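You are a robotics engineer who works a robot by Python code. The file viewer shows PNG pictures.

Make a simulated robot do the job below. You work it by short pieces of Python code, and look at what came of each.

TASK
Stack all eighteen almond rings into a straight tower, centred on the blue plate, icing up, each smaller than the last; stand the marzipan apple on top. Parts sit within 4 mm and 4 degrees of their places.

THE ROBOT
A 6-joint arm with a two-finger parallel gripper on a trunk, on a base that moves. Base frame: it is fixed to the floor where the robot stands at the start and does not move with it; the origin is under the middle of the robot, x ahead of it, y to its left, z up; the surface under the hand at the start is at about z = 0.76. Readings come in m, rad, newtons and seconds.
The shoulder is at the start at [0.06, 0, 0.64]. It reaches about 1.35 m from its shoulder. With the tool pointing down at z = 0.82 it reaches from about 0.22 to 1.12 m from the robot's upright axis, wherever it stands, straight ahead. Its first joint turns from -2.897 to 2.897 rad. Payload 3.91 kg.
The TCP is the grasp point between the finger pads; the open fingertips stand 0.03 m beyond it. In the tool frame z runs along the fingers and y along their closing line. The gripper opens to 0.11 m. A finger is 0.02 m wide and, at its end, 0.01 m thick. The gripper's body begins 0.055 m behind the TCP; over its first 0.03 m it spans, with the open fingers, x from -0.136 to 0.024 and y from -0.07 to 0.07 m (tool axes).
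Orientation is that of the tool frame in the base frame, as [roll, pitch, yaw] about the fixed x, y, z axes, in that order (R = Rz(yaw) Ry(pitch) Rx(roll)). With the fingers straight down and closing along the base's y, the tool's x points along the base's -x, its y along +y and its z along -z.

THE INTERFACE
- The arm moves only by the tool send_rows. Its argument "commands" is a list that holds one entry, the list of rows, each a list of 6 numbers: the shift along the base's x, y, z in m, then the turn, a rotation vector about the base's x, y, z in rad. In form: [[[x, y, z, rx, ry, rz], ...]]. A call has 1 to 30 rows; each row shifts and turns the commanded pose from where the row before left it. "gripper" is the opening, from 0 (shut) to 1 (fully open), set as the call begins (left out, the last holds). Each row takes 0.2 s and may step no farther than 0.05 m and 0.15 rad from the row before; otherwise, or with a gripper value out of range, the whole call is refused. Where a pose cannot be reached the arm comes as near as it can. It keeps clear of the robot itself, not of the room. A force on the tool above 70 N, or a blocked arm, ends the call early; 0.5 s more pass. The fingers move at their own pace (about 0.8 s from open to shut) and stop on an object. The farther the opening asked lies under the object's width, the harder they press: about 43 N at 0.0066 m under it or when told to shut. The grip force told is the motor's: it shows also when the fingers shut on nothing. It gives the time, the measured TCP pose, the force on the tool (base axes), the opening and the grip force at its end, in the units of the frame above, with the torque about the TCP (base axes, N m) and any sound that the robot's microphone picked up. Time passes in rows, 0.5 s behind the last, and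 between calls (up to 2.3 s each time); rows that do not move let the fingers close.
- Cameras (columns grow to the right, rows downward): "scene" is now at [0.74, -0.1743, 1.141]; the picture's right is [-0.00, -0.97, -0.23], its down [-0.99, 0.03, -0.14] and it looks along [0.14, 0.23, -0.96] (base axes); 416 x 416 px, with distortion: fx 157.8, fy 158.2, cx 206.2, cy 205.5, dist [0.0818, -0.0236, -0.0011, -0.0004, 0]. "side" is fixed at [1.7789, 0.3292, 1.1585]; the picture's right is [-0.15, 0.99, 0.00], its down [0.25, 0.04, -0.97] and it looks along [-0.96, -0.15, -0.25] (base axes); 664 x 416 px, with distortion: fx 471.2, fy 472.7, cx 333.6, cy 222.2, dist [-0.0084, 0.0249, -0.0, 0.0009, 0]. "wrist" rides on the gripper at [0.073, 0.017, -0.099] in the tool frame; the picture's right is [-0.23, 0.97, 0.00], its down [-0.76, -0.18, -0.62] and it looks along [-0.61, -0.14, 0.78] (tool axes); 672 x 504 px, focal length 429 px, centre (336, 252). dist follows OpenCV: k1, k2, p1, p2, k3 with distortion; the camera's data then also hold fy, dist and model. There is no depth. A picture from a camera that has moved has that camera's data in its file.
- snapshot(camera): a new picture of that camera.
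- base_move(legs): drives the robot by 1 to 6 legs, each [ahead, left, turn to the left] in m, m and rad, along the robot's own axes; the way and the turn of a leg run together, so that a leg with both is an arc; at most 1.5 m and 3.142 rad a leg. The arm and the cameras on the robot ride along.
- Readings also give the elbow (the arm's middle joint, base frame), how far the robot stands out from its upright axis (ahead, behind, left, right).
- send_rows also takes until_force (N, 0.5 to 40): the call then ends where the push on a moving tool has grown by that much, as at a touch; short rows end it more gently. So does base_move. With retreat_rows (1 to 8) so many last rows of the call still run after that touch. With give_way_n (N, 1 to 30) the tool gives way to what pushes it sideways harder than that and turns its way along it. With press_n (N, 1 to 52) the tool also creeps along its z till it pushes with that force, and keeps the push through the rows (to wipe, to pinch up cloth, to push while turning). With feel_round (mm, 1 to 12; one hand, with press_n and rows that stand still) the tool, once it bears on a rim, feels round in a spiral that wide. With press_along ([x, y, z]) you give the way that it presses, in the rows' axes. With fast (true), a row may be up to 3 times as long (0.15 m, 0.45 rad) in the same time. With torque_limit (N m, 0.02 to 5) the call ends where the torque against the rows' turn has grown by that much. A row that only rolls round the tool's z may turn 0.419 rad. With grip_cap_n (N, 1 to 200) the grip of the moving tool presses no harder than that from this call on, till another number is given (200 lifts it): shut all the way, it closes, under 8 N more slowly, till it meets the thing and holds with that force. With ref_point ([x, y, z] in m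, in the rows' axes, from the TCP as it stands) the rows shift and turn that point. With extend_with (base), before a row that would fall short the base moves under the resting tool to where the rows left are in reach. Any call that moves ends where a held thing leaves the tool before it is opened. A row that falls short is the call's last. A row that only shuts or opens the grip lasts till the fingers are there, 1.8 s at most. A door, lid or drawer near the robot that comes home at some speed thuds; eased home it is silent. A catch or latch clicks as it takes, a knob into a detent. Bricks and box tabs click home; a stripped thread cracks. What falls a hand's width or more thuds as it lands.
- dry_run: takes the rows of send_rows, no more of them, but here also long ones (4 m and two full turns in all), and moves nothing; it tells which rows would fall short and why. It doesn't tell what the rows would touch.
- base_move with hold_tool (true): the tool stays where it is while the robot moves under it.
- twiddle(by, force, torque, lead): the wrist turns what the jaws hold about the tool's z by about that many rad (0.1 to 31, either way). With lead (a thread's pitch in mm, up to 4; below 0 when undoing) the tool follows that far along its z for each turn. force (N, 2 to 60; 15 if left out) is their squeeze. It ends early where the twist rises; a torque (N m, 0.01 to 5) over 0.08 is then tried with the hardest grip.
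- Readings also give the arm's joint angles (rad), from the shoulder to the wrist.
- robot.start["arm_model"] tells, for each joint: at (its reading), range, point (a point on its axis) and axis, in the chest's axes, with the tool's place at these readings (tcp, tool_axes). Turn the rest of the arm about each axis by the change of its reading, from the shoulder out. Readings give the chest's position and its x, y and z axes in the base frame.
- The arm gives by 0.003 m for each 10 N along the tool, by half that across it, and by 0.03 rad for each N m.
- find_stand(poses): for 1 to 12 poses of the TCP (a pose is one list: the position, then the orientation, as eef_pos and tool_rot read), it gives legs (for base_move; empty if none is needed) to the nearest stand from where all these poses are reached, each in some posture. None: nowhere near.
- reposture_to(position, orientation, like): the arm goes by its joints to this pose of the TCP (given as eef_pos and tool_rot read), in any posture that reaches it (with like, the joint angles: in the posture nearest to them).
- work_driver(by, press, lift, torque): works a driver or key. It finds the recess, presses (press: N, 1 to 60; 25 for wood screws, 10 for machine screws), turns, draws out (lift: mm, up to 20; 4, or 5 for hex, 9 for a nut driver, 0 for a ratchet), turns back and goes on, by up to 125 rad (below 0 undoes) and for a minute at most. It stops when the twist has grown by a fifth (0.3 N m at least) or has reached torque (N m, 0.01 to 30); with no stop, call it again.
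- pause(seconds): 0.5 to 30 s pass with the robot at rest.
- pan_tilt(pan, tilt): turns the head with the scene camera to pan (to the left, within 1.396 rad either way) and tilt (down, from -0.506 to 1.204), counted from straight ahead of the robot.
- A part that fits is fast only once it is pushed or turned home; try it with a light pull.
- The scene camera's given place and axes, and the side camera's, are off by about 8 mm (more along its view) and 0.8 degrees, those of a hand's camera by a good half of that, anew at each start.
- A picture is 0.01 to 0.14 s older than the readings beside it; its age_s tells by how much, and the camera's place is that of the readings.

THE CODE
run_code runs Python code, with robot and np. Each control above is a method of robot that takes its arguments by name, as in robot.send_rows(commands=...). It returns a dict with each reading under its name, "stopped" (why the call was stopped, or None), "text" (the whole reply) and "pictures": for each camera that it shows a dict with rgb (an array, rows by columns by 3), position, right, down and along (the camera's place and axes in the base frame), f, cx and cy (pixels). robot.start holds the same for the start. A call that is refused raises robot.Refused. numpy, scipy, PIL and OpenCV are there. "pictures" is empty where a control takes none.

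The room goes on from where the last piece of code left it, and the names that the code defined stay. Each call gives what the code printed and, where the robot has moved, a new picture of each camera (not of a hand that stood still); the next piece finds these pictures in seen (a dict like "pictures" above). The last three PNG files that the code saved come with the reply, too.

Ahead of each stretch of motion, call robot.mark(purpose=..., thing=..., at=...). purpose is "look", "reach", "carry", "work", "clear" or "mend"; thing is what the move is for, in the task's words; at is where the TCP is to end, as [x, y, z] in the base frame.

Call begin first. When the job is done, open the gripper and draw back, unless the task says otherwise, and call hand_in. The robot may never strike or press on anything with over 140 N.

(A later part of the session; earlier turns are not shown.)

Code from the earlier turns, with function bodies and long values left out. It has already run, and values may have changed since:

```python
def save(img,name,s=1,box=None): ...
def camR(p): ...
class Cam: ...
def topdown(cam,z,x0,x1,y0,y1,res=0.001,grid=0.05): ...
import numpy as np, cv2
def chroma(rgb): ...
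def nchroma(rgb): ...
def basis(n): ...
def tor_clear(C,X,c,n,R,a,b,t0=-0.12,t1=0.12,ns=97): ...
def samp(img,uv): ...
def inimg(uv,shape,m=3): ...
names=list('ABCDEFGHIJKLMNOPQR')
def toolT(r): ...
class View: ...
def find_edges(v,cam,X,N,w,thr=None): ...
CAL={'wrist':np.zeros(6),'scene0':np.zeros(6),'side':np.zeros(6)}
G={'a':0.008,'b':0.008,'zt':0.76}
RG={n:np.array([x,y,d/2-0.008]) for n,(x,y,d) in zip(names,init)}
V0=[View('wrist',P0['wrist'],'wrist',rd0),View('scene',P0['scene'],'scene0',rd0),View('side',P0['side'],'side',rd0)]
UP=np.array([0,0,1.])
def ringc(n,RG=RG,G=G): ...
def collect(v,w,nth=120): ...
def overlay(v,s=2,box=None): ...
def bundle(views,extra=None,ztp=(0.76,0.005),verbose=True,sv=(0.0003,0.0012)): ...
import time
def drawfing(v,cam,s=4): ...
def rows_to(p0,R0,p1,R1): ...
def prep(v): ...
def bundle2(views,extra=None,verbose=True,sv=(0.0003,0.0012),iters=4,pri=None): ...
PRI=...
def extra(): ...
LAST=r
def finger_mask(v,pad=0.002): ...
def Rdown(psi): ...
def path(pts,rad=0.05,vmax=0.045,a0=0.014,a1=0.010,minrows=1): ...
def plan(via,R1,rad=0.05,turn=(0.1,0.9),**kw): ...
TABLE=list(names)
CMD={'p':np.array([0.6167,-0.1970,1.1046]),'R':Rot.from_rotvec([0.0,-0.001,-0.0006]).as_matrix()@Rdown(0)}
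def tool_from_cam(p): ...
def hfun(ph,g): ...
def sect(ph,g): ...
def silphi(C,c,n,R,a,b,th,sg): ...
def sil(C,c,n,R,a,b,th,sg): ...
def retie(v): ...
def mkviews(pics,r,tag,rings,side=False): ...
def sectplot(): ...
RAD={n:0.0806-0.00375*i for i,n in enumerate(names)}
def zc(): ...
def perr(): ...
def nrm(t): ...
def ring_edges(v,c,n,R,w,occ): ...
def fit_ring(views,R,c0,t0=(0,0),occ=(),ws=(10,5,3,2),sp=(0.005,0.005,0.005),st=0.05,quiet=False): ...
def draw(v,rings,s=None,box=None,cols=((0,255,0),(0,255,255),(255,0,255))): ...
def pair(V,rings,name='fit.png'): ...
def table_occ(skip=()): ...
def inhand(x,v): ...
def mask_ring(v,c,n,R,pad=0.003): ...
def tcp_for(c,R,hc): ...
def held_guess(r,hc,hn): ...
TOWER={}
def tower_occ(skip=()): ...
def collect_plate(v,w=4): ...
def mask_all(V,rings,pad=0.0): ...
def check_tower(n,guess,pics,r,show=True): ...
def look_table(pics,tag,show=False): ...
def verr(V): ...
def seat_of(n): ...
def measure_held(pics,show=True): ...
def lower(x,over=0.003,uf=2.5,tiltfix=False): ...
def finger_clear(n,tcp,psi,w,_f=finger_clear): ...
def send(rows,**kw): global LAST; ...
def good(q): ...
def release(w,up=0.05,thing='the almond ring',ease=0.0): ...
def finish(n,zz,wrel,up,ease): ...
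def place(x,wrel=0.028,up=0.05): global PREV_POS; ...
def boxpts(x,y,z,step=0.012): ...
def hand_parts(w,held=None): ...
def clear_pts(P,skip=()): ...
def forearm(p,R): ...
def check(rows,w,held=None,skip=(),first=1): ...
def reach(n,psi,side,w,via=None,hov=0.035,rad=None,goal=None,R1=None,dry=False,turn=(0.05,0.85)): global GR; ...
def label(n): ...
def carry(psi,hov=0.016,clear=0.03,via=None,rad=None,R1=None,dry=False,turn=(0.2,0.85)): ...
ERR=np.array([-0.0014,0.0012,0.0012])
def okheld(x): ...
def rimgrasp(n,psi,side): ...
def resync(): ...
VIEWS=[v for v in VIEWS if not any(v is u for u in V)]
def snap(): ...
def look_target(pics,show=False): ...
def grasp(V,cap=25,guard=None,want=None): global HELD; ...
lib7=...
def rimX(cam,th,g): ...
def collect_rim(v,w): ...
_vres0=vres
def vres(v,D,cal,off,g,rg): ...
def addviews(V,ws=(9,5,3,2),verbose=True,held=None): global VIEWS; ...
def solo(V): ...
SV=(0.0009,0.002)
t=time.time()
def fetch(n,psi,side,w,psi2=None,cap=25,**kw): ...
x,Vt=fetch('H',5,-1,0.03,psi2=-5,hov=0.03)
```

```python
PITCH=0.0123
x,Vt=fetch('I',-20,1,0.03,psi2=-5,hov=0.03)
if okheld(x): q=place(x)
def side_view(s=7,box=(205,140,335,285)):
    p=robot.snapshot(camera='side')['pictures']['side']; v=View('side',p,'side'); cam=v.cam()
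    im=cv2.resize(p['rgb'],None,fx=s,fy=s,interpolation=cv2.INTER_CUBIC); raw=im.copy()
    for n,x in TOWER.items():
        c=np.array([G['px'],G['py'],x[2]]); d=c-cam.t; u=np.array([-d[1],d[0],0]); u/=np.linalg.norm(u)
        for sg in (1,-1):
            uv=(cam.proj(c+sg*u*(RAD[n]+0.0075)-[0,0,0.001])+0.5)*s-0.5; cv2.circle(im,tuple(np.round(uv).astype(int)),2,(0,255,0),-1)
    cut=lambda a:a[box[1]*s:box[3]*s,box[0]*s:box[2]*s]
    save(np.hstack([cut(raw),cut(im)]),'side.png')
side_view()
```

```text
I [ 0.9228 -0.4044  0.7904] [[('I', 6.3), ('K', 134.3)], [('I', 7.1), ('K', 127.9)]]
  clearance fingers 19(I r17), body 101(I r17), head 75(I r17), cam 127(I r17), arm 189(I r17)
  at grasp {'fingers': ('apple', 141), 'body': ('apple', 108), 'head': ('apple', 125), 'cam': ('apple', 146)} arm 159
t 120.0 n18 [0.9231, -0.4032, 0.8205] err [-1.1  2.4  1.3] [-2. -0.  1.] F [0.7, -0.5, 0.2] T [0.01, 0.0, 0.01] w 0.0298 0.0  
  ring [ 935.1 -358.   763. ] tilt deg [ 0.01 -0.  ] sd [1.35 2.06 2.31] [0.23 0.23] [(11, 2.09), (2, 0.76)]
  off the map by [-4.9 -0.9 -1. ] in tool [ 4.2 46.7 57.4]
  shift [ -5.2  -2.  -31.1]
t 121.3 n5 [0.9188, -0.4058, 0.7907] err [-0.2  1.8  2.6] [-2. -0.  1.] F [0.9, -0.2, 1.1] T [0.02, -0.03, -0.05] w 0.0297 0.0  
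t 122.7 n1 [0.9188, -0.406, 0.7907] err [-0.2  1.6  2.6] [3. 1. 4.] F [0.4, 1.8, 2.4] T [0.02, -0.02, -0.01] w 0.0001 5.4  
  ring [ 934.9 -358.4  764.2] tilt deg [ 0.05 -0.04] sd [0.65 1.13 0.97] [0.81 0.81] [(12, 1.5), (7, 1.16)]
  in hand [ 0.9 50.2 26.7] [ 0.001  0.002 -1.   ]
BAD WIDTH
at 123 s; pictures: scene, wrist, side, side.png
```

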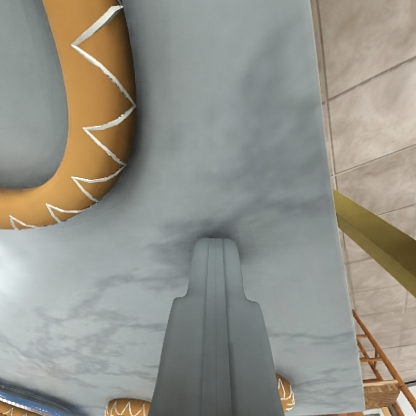

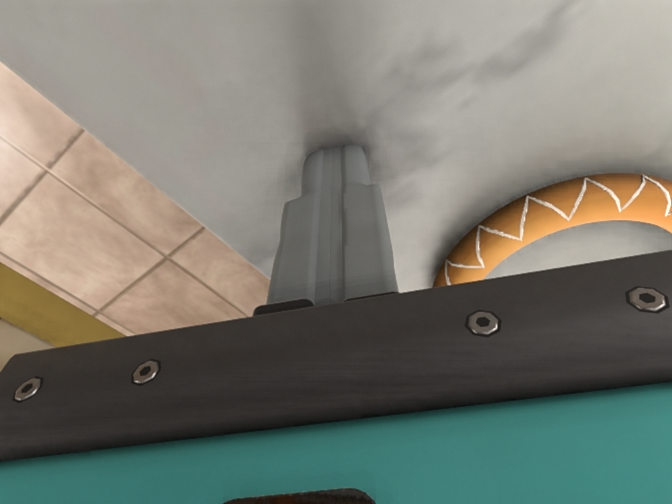

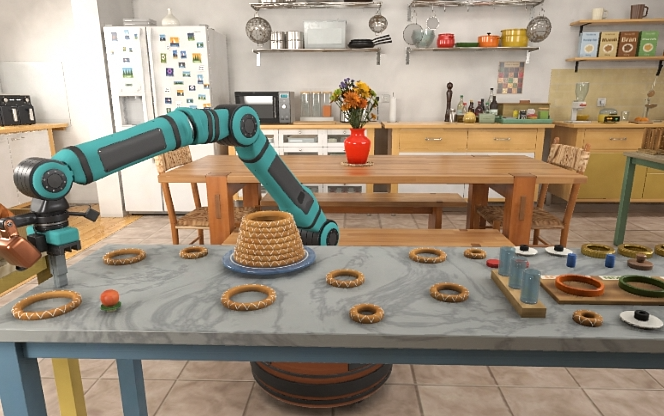

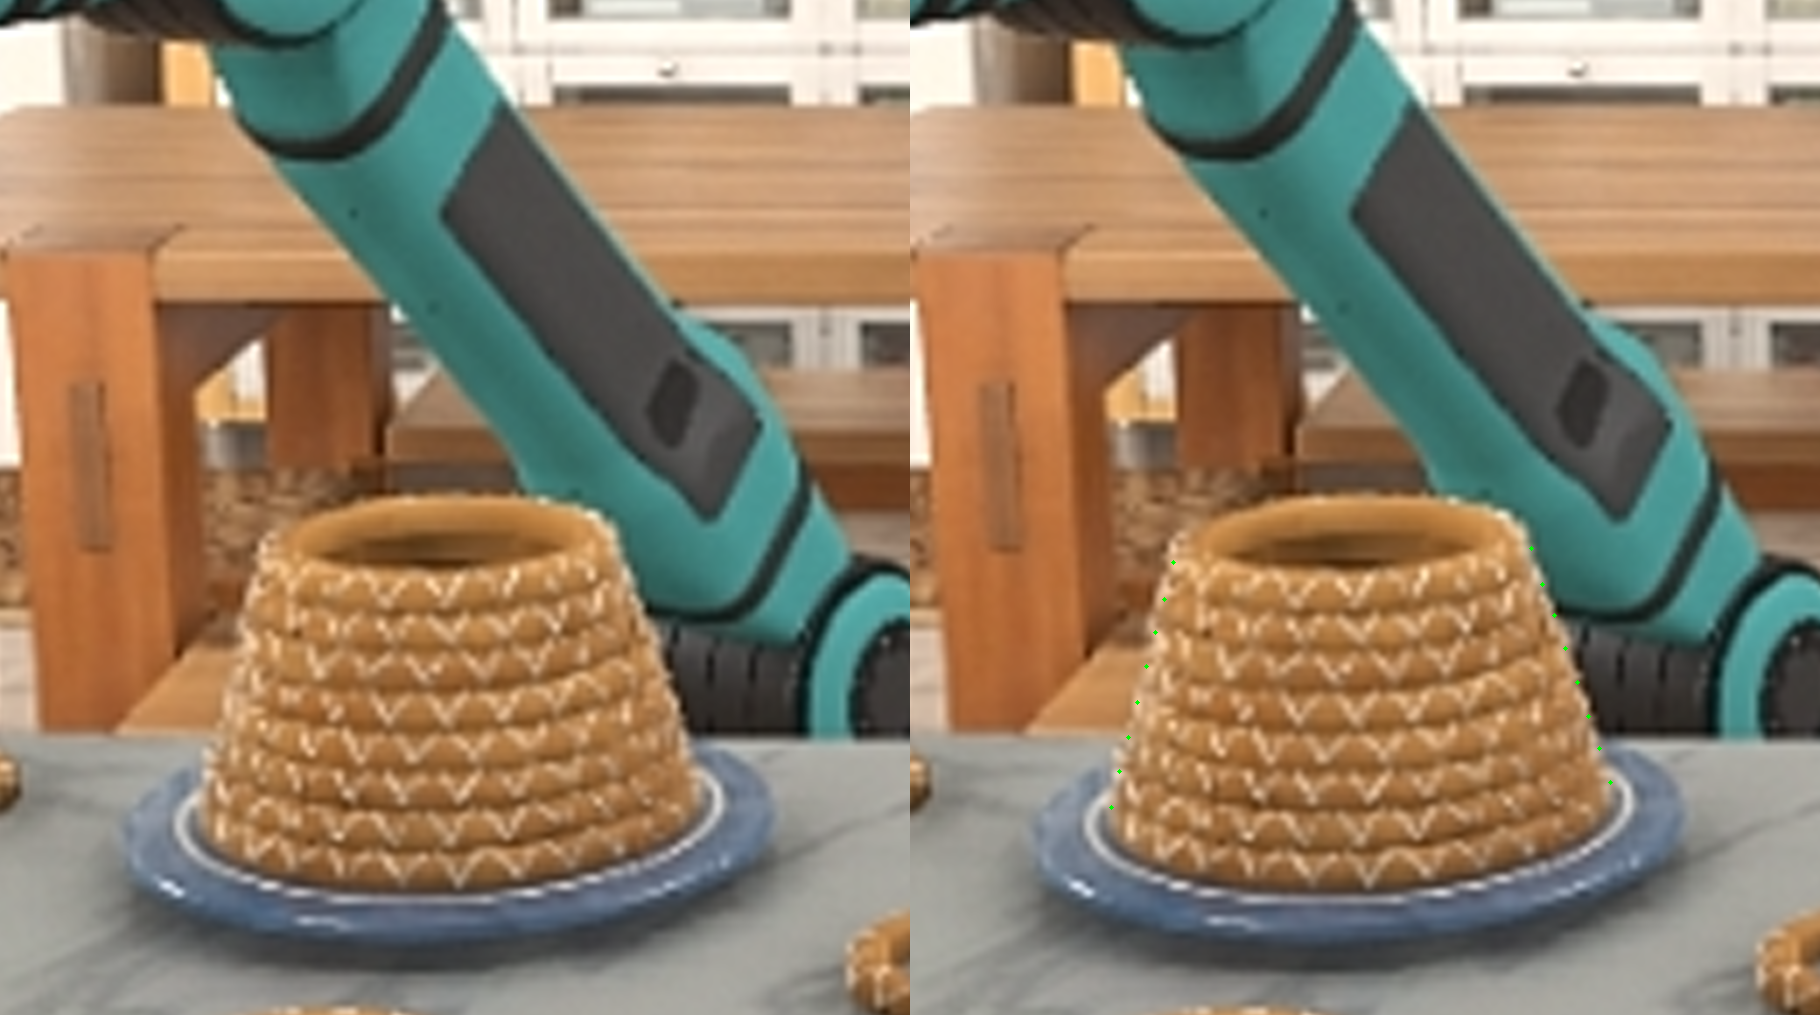

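```python
if 'I' not in TABLE: TABLE.append('I')
save(np.hstack([Vt[0].p['rgb'][:416],Vt[1].p['rgb']]),'hover.png',1.5)
sv=View('side',seen['side'],'side'); cam=sv.cam(); cam0=V0[2].cam()
a=topdown(cam,0.766,0.5,1.15,-0.55,0.85,res=0.00125); b=topdown(cam0,0.766,0.5,1.15,-0.55,0.85,res=0.00125)
save(np.vstack([b,a]),'cmp.png')
print(LAST['text'])
```

```text
time: 122.7
eef_pos: [0.9188, -0.406, 0.7907]
tool_rot: [3.139, -0.002, 2.797]
force: [0.4, 1.8, 2.4]
mean force: [0.03, 0.1, 2.65]
wrist_torque: [0.02, -0.02, -0.01]
gripper_width: 0.0001
finger_force: 5.4
joint angles: [0.443, 0.661, 0.0, 1.134, 0.002, 1.34, -0.098]
elbow: [0.4209, -0.1701, 1.0796]
joints allow a turn about the tool's z of: [2.967, -2.793]
robot x, y, heading: [0.0001, -0.0001, 0.001]
stands out: [1.033, 0.304, 0.305, 0.474]
chest position: [0.0633, -0.0009, 0.6407]
chest axes: [[1.0, 0.0001, -0.0052], [-0.0001, 1.0, 0.002], [0.0052, -0.002, 1.0]]
head pan, tilt: [0.047, 0.525]
at 123 s; pictures: hover.png, cmp.png
```

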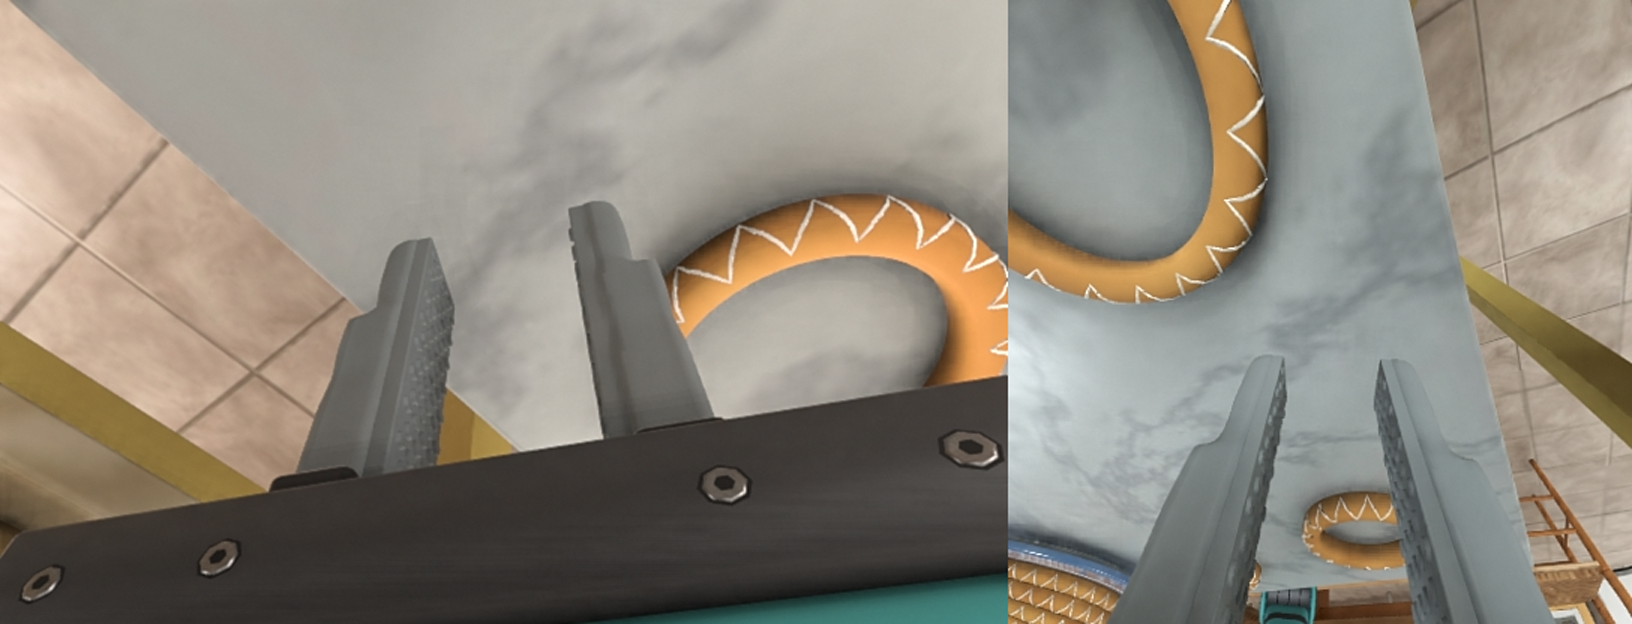

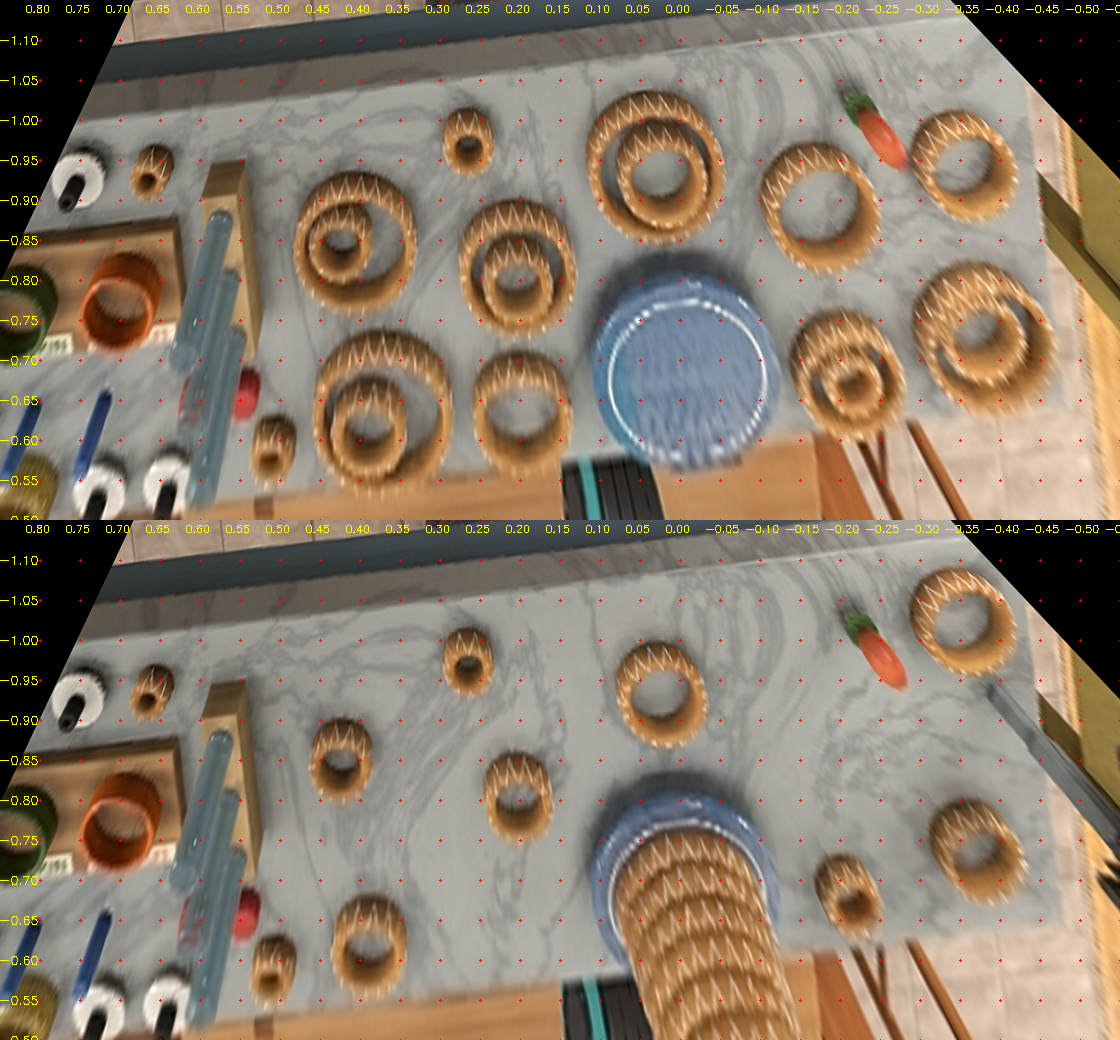

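```python
Vh=Vt
x=fit_ring(Vh,RAD['I'],[1.02,-0.355,zc()],occ=table_occ(['I']),ws=(25,14,8,4,2,2),st=0.003,sp=(0.02,0.02,0.001))
Vn=mkviews(seen,LAST,'I2',TABLE,side=True)
x2=fit_ring(Vn,RAD['I'],x[:3],occ=table_occ(['I']),ws=(8,4,2,2),st=0.003,sp=(0.02,0.02,0.001))
def forget(n,xy):
    for v in VIEWS:
        v.obs=[o for o in v.obs if o[0]!=n]; v.rings=[o for o in v.rings if o!=n]
    RG[n][:2]=xy
forget('I',(x[:2]+x2[:2])/2)
def npts(V): return [sum(len(o[1]) for o in v.lastE) for v in V]
def look_target(pics,show=False):
    n=GR['n']; Vt=mkviews(pics,LAST,n,TABLE)
    x=fit_ring(Vt,RAD[n],ringc(n),occ=table_occ([n])+tower_occ(),ws=(14,8,4,2,2),st=0.004,sp=(0.01,0.01,0.003))
    GR['x']=x; GR['rel']=inhand(x,Vt[0])[0]; print('  off the map by',np.round((x[:3]-ringc(n))*1000,1),'in tool',np.round(GR['rel']*1000,1))
    k=npts(Vt); ok=k[0]>=70 and k[1]>=70 and np.linalg.norm(x[:3]-ringc(n))<0.008
    if show or not ok: pair(Vt,[(x[:3],nrm(x[3:]),RAD[n])],'tgt.png')
    assert ok,'the ring is not seen where expected'
    return Vt
g=rimgrasp('I',np.radians(-20),1); print(g); GR=dict(n='I',psi=np.radians(-20),side=1,w=0.03)
CMD['p']=np.array(LAST['eef_pos'])-perr()
rows=plan([CMD['p']+[0,0,0.04],g+[0,0,0.038]-ERR,g+[0,0,0.03]-ERR],Rdown(GR['psi']),rad=[(0.022,0.025),(0.02,0.008)],a0=0.008,a1=0.007)
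check(rows,0.03); print(robot.dry_run(commands=[rows.tolist()+[[0,0,-0.03,0,0,0]]])['text'])
robot.mark(purpose='mend',thing='almond ring 9 of 18, which has shifted',at=g.tolist())
send(rows,gripper=0.03/0.11); V=look_target(snap(),show=True)
```

```text
ring [1018.7 -354.7  763.8] tilt deg [ 0.04 -0.26] sd [0.06 0.07 0.15] [0.15 0.13] [(150, 0.86), (215, 0.34)]
  ring [1019.2 -354.9  764.6] tilt deg [ 0.34 -0.09] sd [0.05 0.07 0.11] [0.13 0.12] [(148, 0.56), (155, 0.28), (86, 0.51)]
[ 1.00172885 -0.40208662  0.7904326 ]
  clearance fingers 19(I r7), body 81(I r1), head 55(I r1), cam 111(K r1), arm 163(tower r7)
every row is in reach
t 124.8 n8 [1.0039, -0.403, 0.8208] err [0.8 0.3 1.6] [3. 2. 4.] F [0.2, 0.8, -0.9] T [-0.01, 0.05, -0.01] w 0.0299 0.2  
  ring [1020.2 -356.8  764.5] tilt deg [-0.31 -0.54] sd [0.05 0.04 0.08] [0.11 0.1 ] [(279, 0.65), (283, 0.29)]
  off the map by [ 1.3 -2.   0.5] in tool [ 0.1 48.8 56.4]
at 125 s; pictures: scene, wrist, side, tgt.png
```

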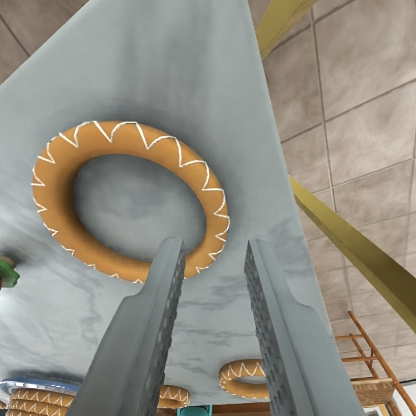

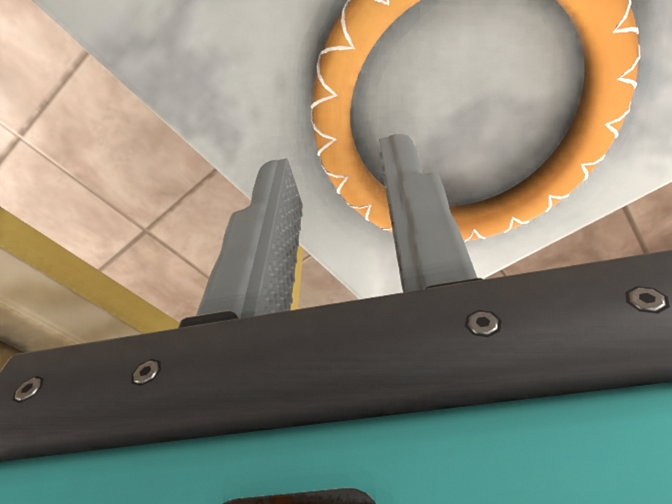

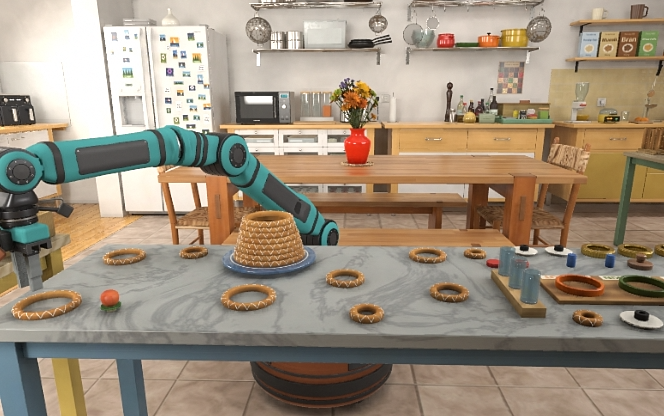

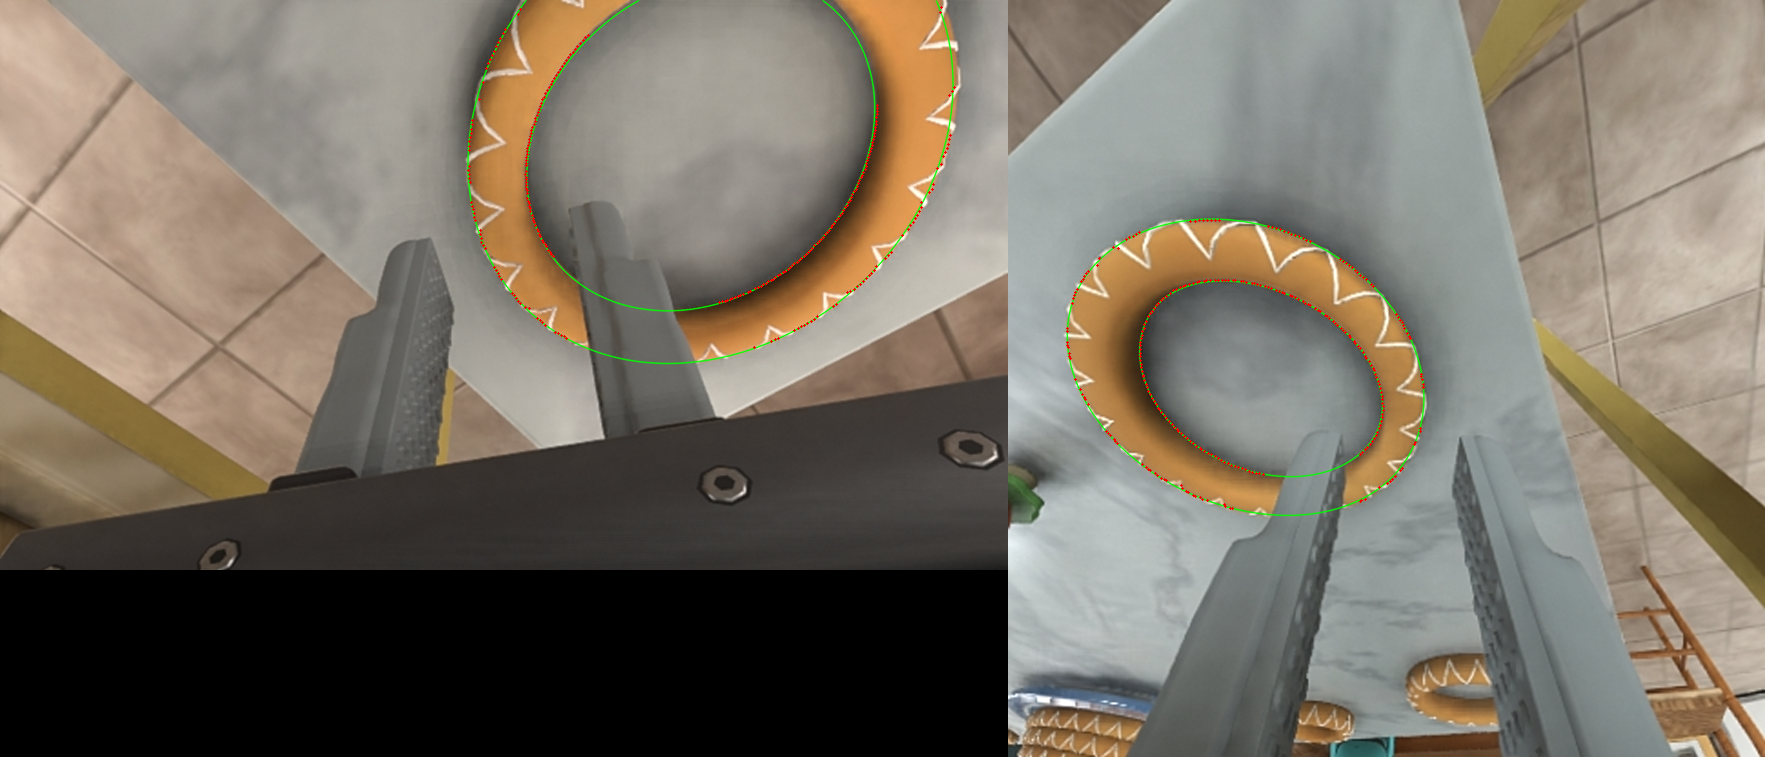

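```python
Vt,x=grasp(V)
if 0.010<LAST['gripper_width']<0.0185:
    carry(np.radians(-5)); x,Vt=measure_held(snap())
    if okheld(x) and sum(npts(Vt))>40: q=place(x)
```

```text
shift [ -0.6  -1.3 -30.1]
t 126.4 n5 [1.0013, -0.4034, 0.79] err [-1.2  1.1  0.9] [3. 2. 4.] F [0.4, 0.4, 0.5] T [0.01, 0.01, 0.0] w 0.0299 0.0  
t 127.7 n1 [1.0012, -0.403, 0.7902] err [-1.3  1.5  1.1] [5. 0. 4.] F [0.2, 0.2, 0.9] T [-0.03, 0.1, 0.01] w 0.0148 25.7  
  ring [1019.5 -356.3  763.5] tilt deg [-0.75 -0.94] sd [0.05 0.09 0.11] [0.12 0.13] [(257, 0.69), (287, 0.87)]
  in hand [-1.5 50.  26.9] [ 0.009 -0.015 -1.   ]
  clearance fingers 48(tower r14), body 117(apple r3), head 104(tower r14), cam 151(apple r3), held 45(tower r14), arm 168(tower r3)
t 132.3 n19 [0.6944, -0.0484, 0.9233] err [-0.9  2.6  1.8] [ 2.  1. -2.] F [-0.6, 0.2, -0.4] T [-0.06, 0.0, 0.02] w 0.0148 25.3  
  off [ 0.4 -0.6  0.2 -0.6 -1.  -0.3] [('wr', 250, 0, 32, 0.14), ('sc', 207, 0, 119, 0.15)] plate 0.6997 -0.0002
  ring [700.7   0.8 897.3] tilt deg [-0.73  0.09] sd [0.04 0.08 0.08] [0.08 0.09] [(159, 0.46), (154, 0.39)]
  in hand [-1.3 50.1 26.3] [ 0.013  0.002 -1.   ] to seat [ -0.9  -1.  -17.5]
t 134.4 n11 [0.6942, -0.051, 0.9069] err [-0.2  1.   6.9] [ 5.  1. -4.] F [0.1, 0.1, 0.8] T [0.01, 0.08, -0.05] w 0.0148 24.9 STOP stopped in row 8: the force on the tool changed by as much as was aske 
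  ring at touch [700.5  -1.8 880.9]
t 136.2 n6 [0.694, -0.0504, 0.9574] err [-1.1  3.2  2.3] [ 5.  3. -4.] F [-1.0, 0.9, -0.4] T [0.02, 0.0, 0.01] w 0.028 0.1  
  off [-0.8 -0.4 -0.8 -1.6 -2.1  1.1] [('wr', 322, 6, 46, 0.23), ('sc', 237, 0, 132, 0.23)] plate 0.6998 -0.0001
  ring [698.9  -0.4 880.1] tilt deg [-0.47 -0.54] sd [0.11 0.11 0.28] [0.24 0.31] [(129, 0.55), (100, 0.6)]
  plate pts [6, 0] off centre mm [-0.9 -0.2] z over plate 105.4
  pitch 12.6
at 136 s; pictures: scene, wrist, side, placed.png
```

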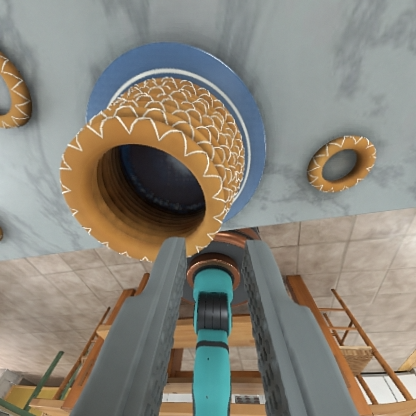

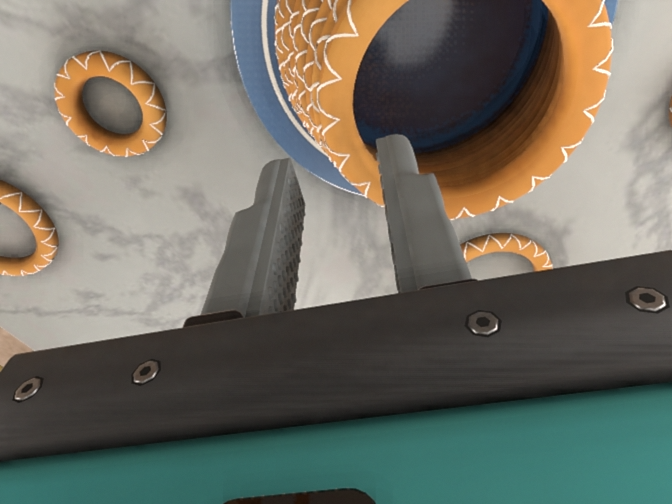

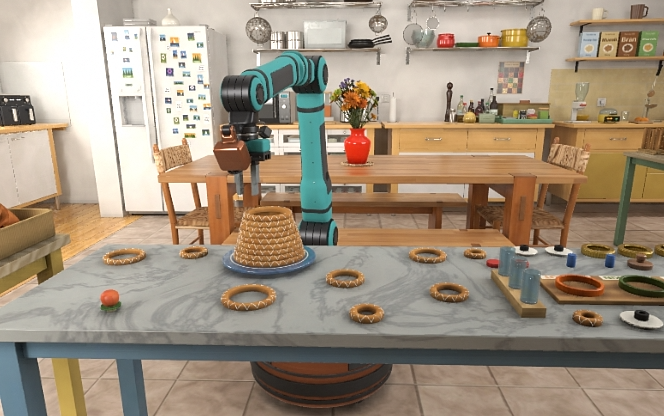

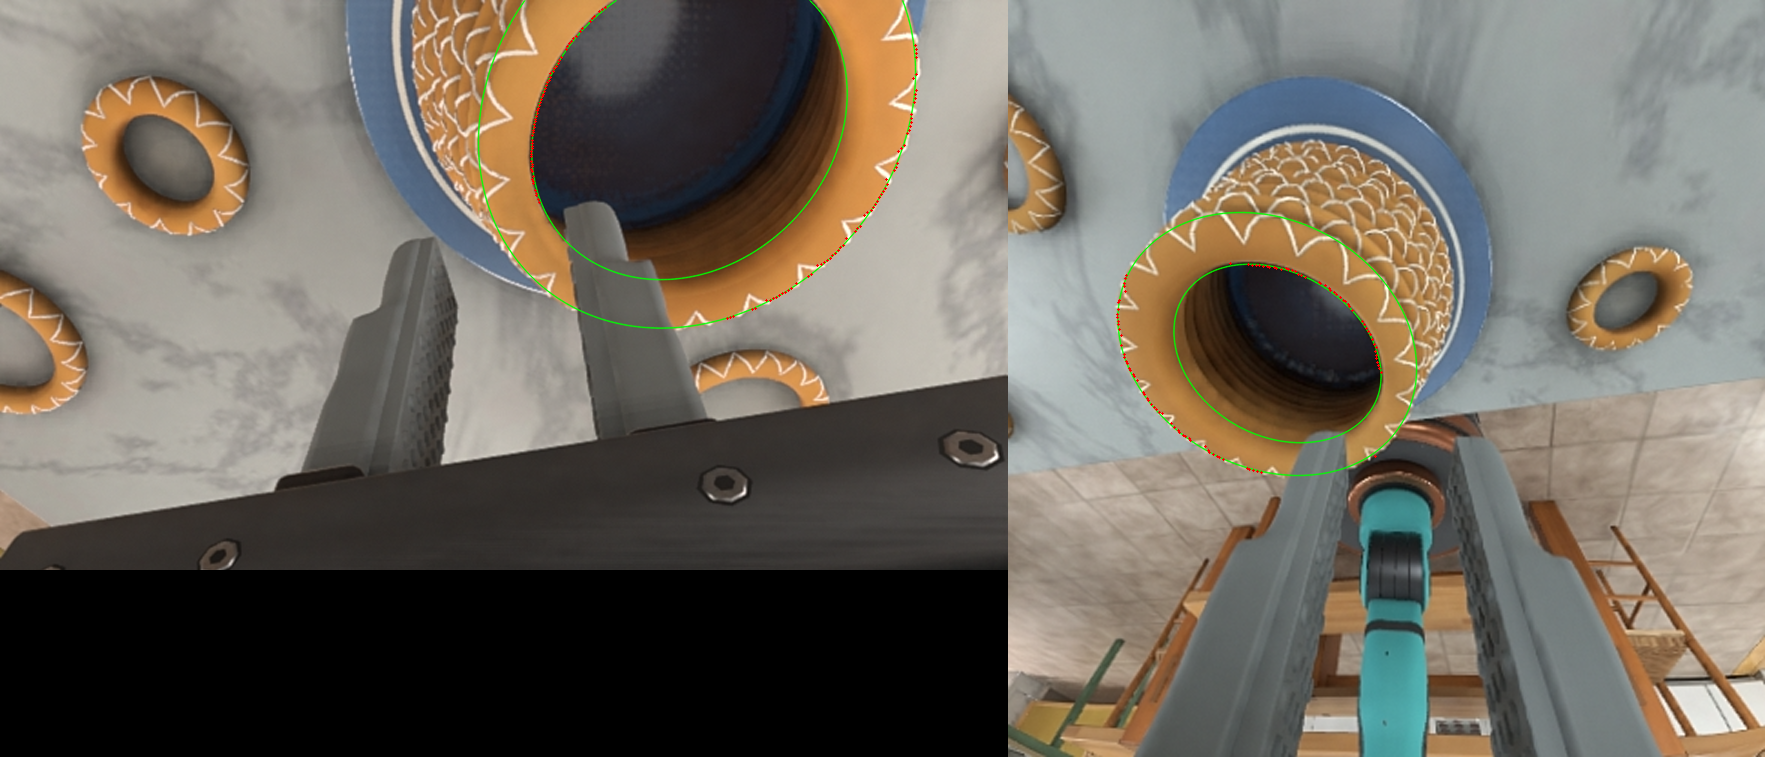

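```python
def side_check():
    p=robot.snapshot(camera='side')['pictures']['side']; v=View('side',p,'side'); out={}
    cam=v.cam(); th=np.linspace(0,2*np.pi,60,endpoint=False)
    for n in TABLE:
        X=ringc(n)+RAD[n]*np.c_[np.cos(th),np.sin(th),0*th]; out[n]=round(float((samp(v.nc,cam.proj(X))>0.12).mean()),2)
    return out
print(side_check()); resync()
for a,s in ((0,1),(0,-1)): reach('J',np.radians(a),s,0.03,hov=0.03,dry=True)
print(np.round(forearm(np.array(LAST['eef_pos']),toolT(LAST)[0])[-1],3),LAST['elbow'])
```

```text
{'J': 1.0, 'K': 1.0, 'L': 1.0, 'M': 1.0, 'N': 1.0, 'O': 1.0, 'P': 1.0, 'Q': 1.0, 'R': 1.0}
J [ 0.9293 -0.0237  0.7905] [[('J', 6.2), ('plate', 105.5)], [('J', 7.1), ('plate', 108.9)]]
  clearance fingers 19(J r12), body 101(J r12), head 75(J r12), cam 66(tower r12), arm 105(tower r12)
  at grasp {'fingers': ('plate', 105), 'body': ('plate', 109), 'head': ('apple', 124), 'cam': ('tower', 57)} arm 82
J [0.9293 0.0694 0.7905] [[('J', 7.1), ('M', 119.4)], [('J', 6.2), ('plate', 110.0)]]
  clearance fingers 19(J r12), body 101(J r12), head 75(J r12), cam 78(tower r12), arm 107(tower r12)
  at grasp {'fingers': ('plate', 108), 'body': ('plate', 109), 'head': ('plate', 152), 'cam': ('tower', 69)} arm 86
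[ 0.151 -0.007  1.228] [0.1445, -0.007, 1.2242]
at 136 s; pictures: none, as the robot has not moved
```

```python
PITCH=0.0124
def cycle(n,psi,side,psi2,w=0.03):
    sc=side_check(); assert min(sc.values())>0.7,sc
    x,Vt=fetch(n,psi,side,w,psi2=psi2,hov=0.03)
    if okheld(x) and sum(npts(Vt))>40: return place(x)
    print('NOT PLACED')
q=cycle('J',0,1,-8)
```

```text
J [ 0.9293 -0.0237  0.7905] [[('J', 6.2), ('plate', 105.5)], [('J', 7.1), ('plate', 108.9)]]
  clearance fingers 19(J r12), body 101(J r12), head 75(J r12), cam 66(tower r12), arm 105(tower r12)
  at grasp {'fingers': ('plate', 105), 'body': ('plate', 109), 'head': ('apple', 124), 'cam': ('tower', 57)} arm 82
t 139.3 n13 [0.9293, -0.0244, 0.819] err [-1.4  0.5 -0.3] [-0. -4. -1.] F [-0.1, 0.7, -0.3] T [0.04, -0.01, 0.02] w 0.0299 0.0  
  ring [929.   22.6 764.1] tilt deg [-0.28 -0.54] sd [0.04 0.04 0.08] [0.1  0.11] [(295, 0.59), (282, 0.36)]
  off the map by [-0.3 -0.2  0. ] in tool [ 0.5 47.  54.9]
  shift [ -0.4   0.5 -28.6]
t 140.6 n5 [0.9292, -0.0234, 0.7894] err [-1.1  1.1 -1.3] [-0. -4. -1.] F [0.1, -0.8, -0.2] T [0.01, 0.04, 0.02] w 0.0299 0.0  
t 141.9 n1 [0.9284, -0.0219, 0.791] err [-1.9  2.6  0.3] [-0. -2. -3.] F [0.3, -0.5, 0.9] T [0.02, -0.08, -0.03] w 0.0154 24.6  
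  ring [928.1  24.7 763.9] tilt deg [-0.37 -0.96] sd [0.05 0.07 0.11] [0.12 0.15] [(333, 0.69), (273, 0.93)]
  in hand [ 0.5 46.6 27. ] [ 0.004 -0.017 -1.   ]
  clearance fingers 48(tower r9), body 130(tower r9), head 105(tower r9), cam 77(tower r3), held 45(tower r9), arm 130(tower r3)
t 145.3 n14 [0.694, -0.047, 0.9357] err [-1.1  0.6  1.4] [-0.  1.  1.] F [-0.2, 0.1, -1.0] T [0.01, 0.01, -0.02] w 0.0153 24.8  
  off [-0.6 -0.1 -1.1 -0.6  0.  -1.6] [('wr', 290, 0, 32, 0.18), ('sc', 216, 0, 125, 0.16)] plate 0.6998 -0.0001
  ring [699.5  -0.8 907.8] tilt deg [-0.16 -0.35] sd [0.05 0.09 0.13] [0.13 0.16] [(155, 0.51), (126, 0.87)]
  in hand [ 0.5 46.8 26.7] [ 0.003 -0.008 -1.   ] to seat [  0.3   0.6 -15.3]
t 147.8 n11 [0.6934, -0.0458, 0.9187] err [-2.1  1.2  3.6] [ 1. -1. -1.] F [-0.3, 0.4, 0.4] T [0.03, -0.06, -0.01] w 0.0153 25.0 STOP stopped in row 10: the force on the tool changed by as much as was ask 
  ring at touch [698.9   0.4 890.8]
t 149.6 n6 [0.6948, -0.0465, 0.9696] err [ 0.3 -0.1  2.3] [-0.  1. -1.] F [0.1, -0.1, 0.4] T [0.0, 0.03, 0.02] w 0.0281 0.1  
  off [-1.  -0.3 -0.6  1.3 -1.6  1.1] [('wr', 325, 14, 49, 0.21), ('sc', 277, 8, 136, 0.2)] plate 0.6998 -0.0001
  ring [699.    0.8 892.9] tilt deg [-0.82 -0.2 ] sd [0.07 0.08 0.21] [0.19 0.23] [(132, 0.39), (92, 0.39)]
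  plate pts [14, 8] off centre mm [-0.8  0.9] z over plate 118.2
  pitch 12.8
at 150 s; pictures: scene, wrist, side, placed.png
```

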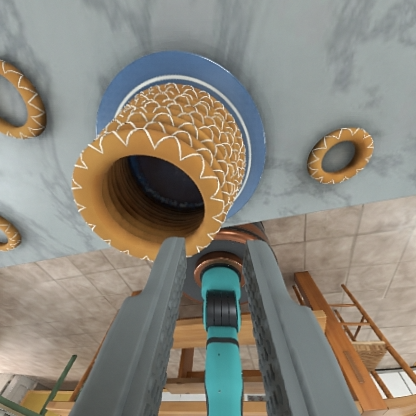

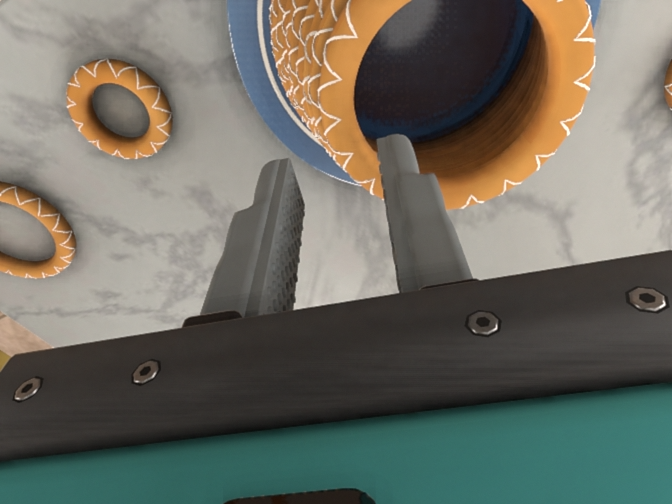

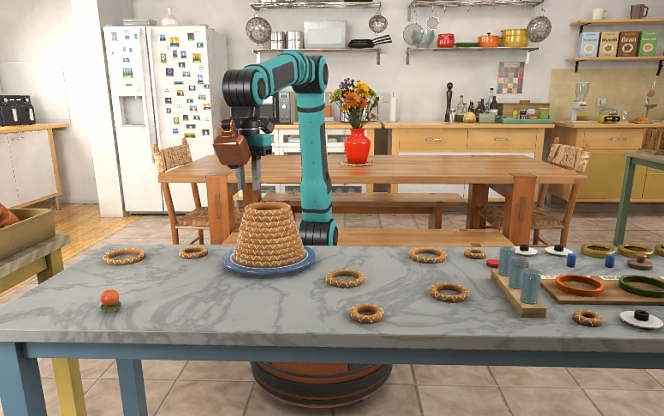

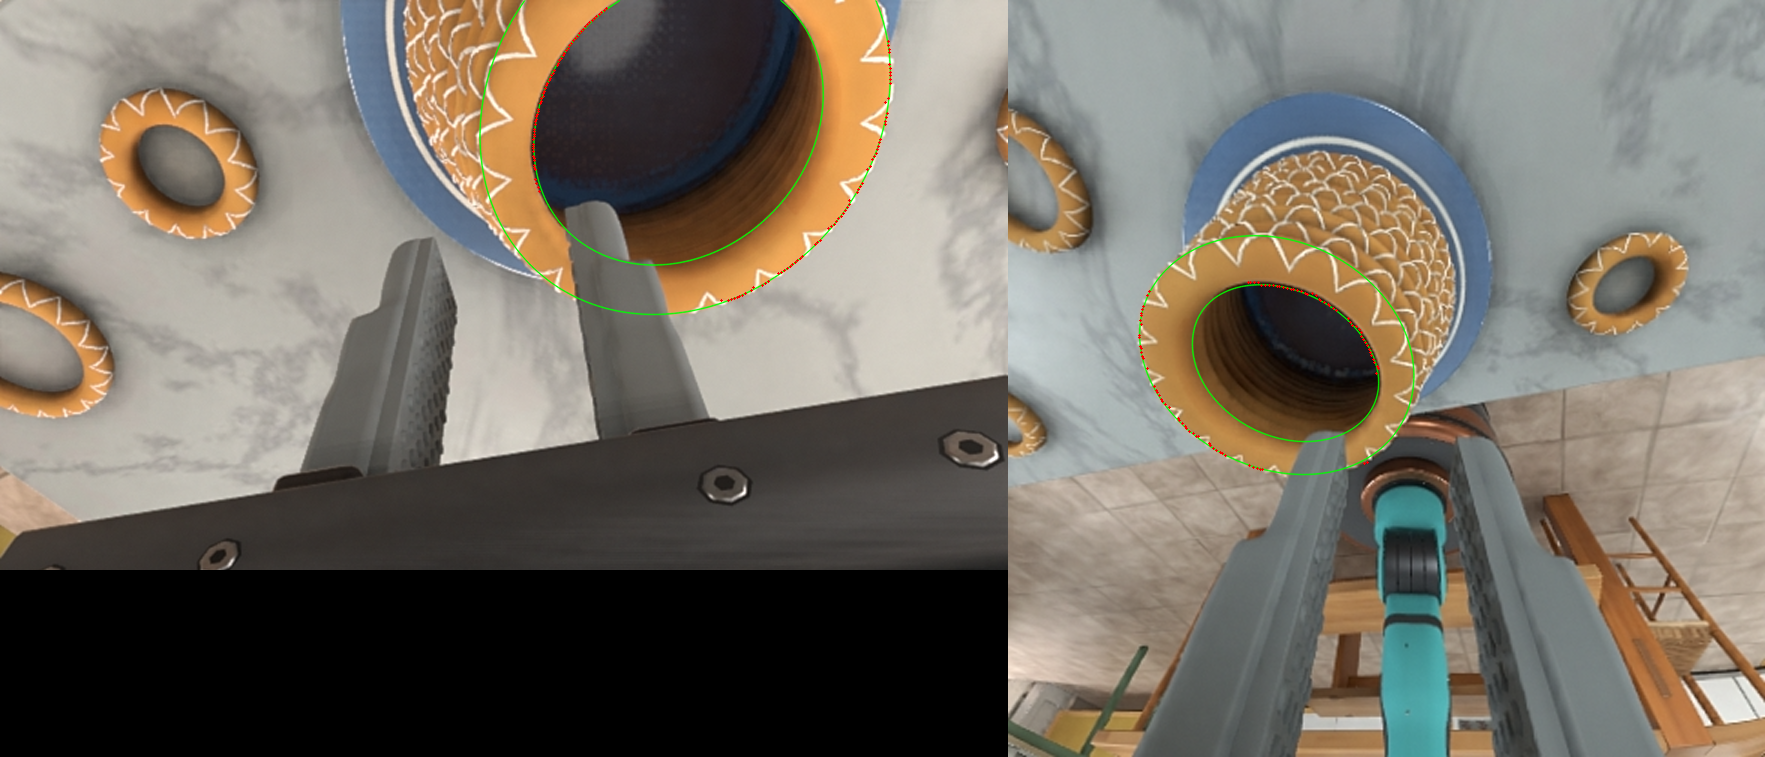

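```python
q=cycle('K',-15,-1,5)
```

```text
K [ 0.7453 -0.3306  0.7905] [[('K', 7.1), ('O', 76.8)], [('K', 6.0), ('O', 106.1)]]
  clearance fingers 19(K r13), body 101(K r13), head 75(K r13), cam 127(K r13), arm 189(K r13)
  at grasp {'fingers': ('plate', 184), 'body': ('plate', 159), 'head': ('apple', 124), 'cam': ('plate', 176)} arm 159
t 153.2 n14 [0.7444, -0.3315, 0.8204] err [-2.3  0.3  1.1] [-2. -4.  1.] F [0.1, 0.6, 0.0] T [0.03, 0.0, 0.01] w 0.0302 0.1  
  ring [ 734.9 -372.   764.6] tilt deg [-0.06  0.7 ] sd [0.05 0.06 0.12] [0.15 0.13] [(358, 0.54), (249, 0.64)]
  off the map by [ 0.7 -0.1  0.5] in tool [ -1.1 -41.6  55.9]
  shift [  1.5   0.9 -29.5]
t 154.8 n5 [0.7445, -0.3288, 0.7891] err [-3.7  2.2 -0.7] [-2. -4.  1.] F [0.3, -0.7, 0.0] T [-0.02, 0.01, 0.03] w 0.0302 0.1  
t 155.7 n1 [0.7445, -0.3287, 0.7895] err [-3.7  2.3 -0.3] [ 6. -4.  0.] F [-0.3, 0.3, 0.7] T [0.03, -0.03, 0.02] w 0.0161 24.9  
  ring [ 733.5 -370.3  762.7] tilt deg [0.13 0.76] sd [0.04 0.08 0.1 ] [0.11 0.13] [(307, 0.54), (241, 0.84)]
  in hand [ -0.1 -43.2  26.5] [-0.001  0.02  -1.   ]
  clearance fingers 47(tower r13), body 129(tower r13), head 103(tower r13), cam 155(tower r13), held 44(tower r13), arm 217(tower r13)
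t 160.3 n18 [0.694, 0.0442, 0.9465] err [-3.4  2.5 -0.1] [-1. -1. -3.] F [0.3, -0.1, -0.6] T [0.04, 0.03, 0.01] w 0.016 24.2  
  off [-0.1  0.1  1.2  0.7 -1.6  3. ] [('wr', 259, 7, 47, 0.26), ('sc', 218, 0, 125, 0.29)] plate 0.6998 -0.0001
  ring [697.8   1.1 921.7] tilt deg [-0.    0.16] sd [0.07 0.1  0.18] [0.15 0.22] [(165, 0.27), (101, 0.79)]
  in hand [ -0.  -43.3  26. ] [-0.003  0.003 -1.   ] to seat [  2.   -1.3 -16.5]
t 162.5 n11 [0.696, 0.0428, 0.9319] err [-3.4  2.4  5.8] [ 2. -1. -3.] F [0.0, -0.3, 1.1] T [0.02, -0.04, 0.01] w 0.016 24.5 STOP stopped in row 8: the force on the tool changed by as much as was aske 
  ring at touch [699.8  -0.3 907.1]
t 164.4 n6 [0.6968, 0.0418, 0.9817] err [-2.6  1.5 -0.3] [-1. -1. -3.] F [-0.9, -0.6, 0.9] T [-0.02, -0.02, 0.0] w 0.0278 0.1  
  off [-0.6  0.8 -0.5  0.8 -2.1  1.8] [('wr', 279, 7, 51, 0.24), ('sc', 322, 0, 138, 0.26)] plate 0.6998 -0.0002
  ring [699.5  -1.  905.8] tilt deg [-0.29 -0.14] sd [0.07 0.11 0.24] [0.21 0.21] [(153, 0.27), (68, 0.33)]
  plate pts [7, 0] off centre mm [-0.3 -0.8] z over plate 131.1
  pitch 12.9
at 164 s; pictures: scene, wrist, side, placed.png
```

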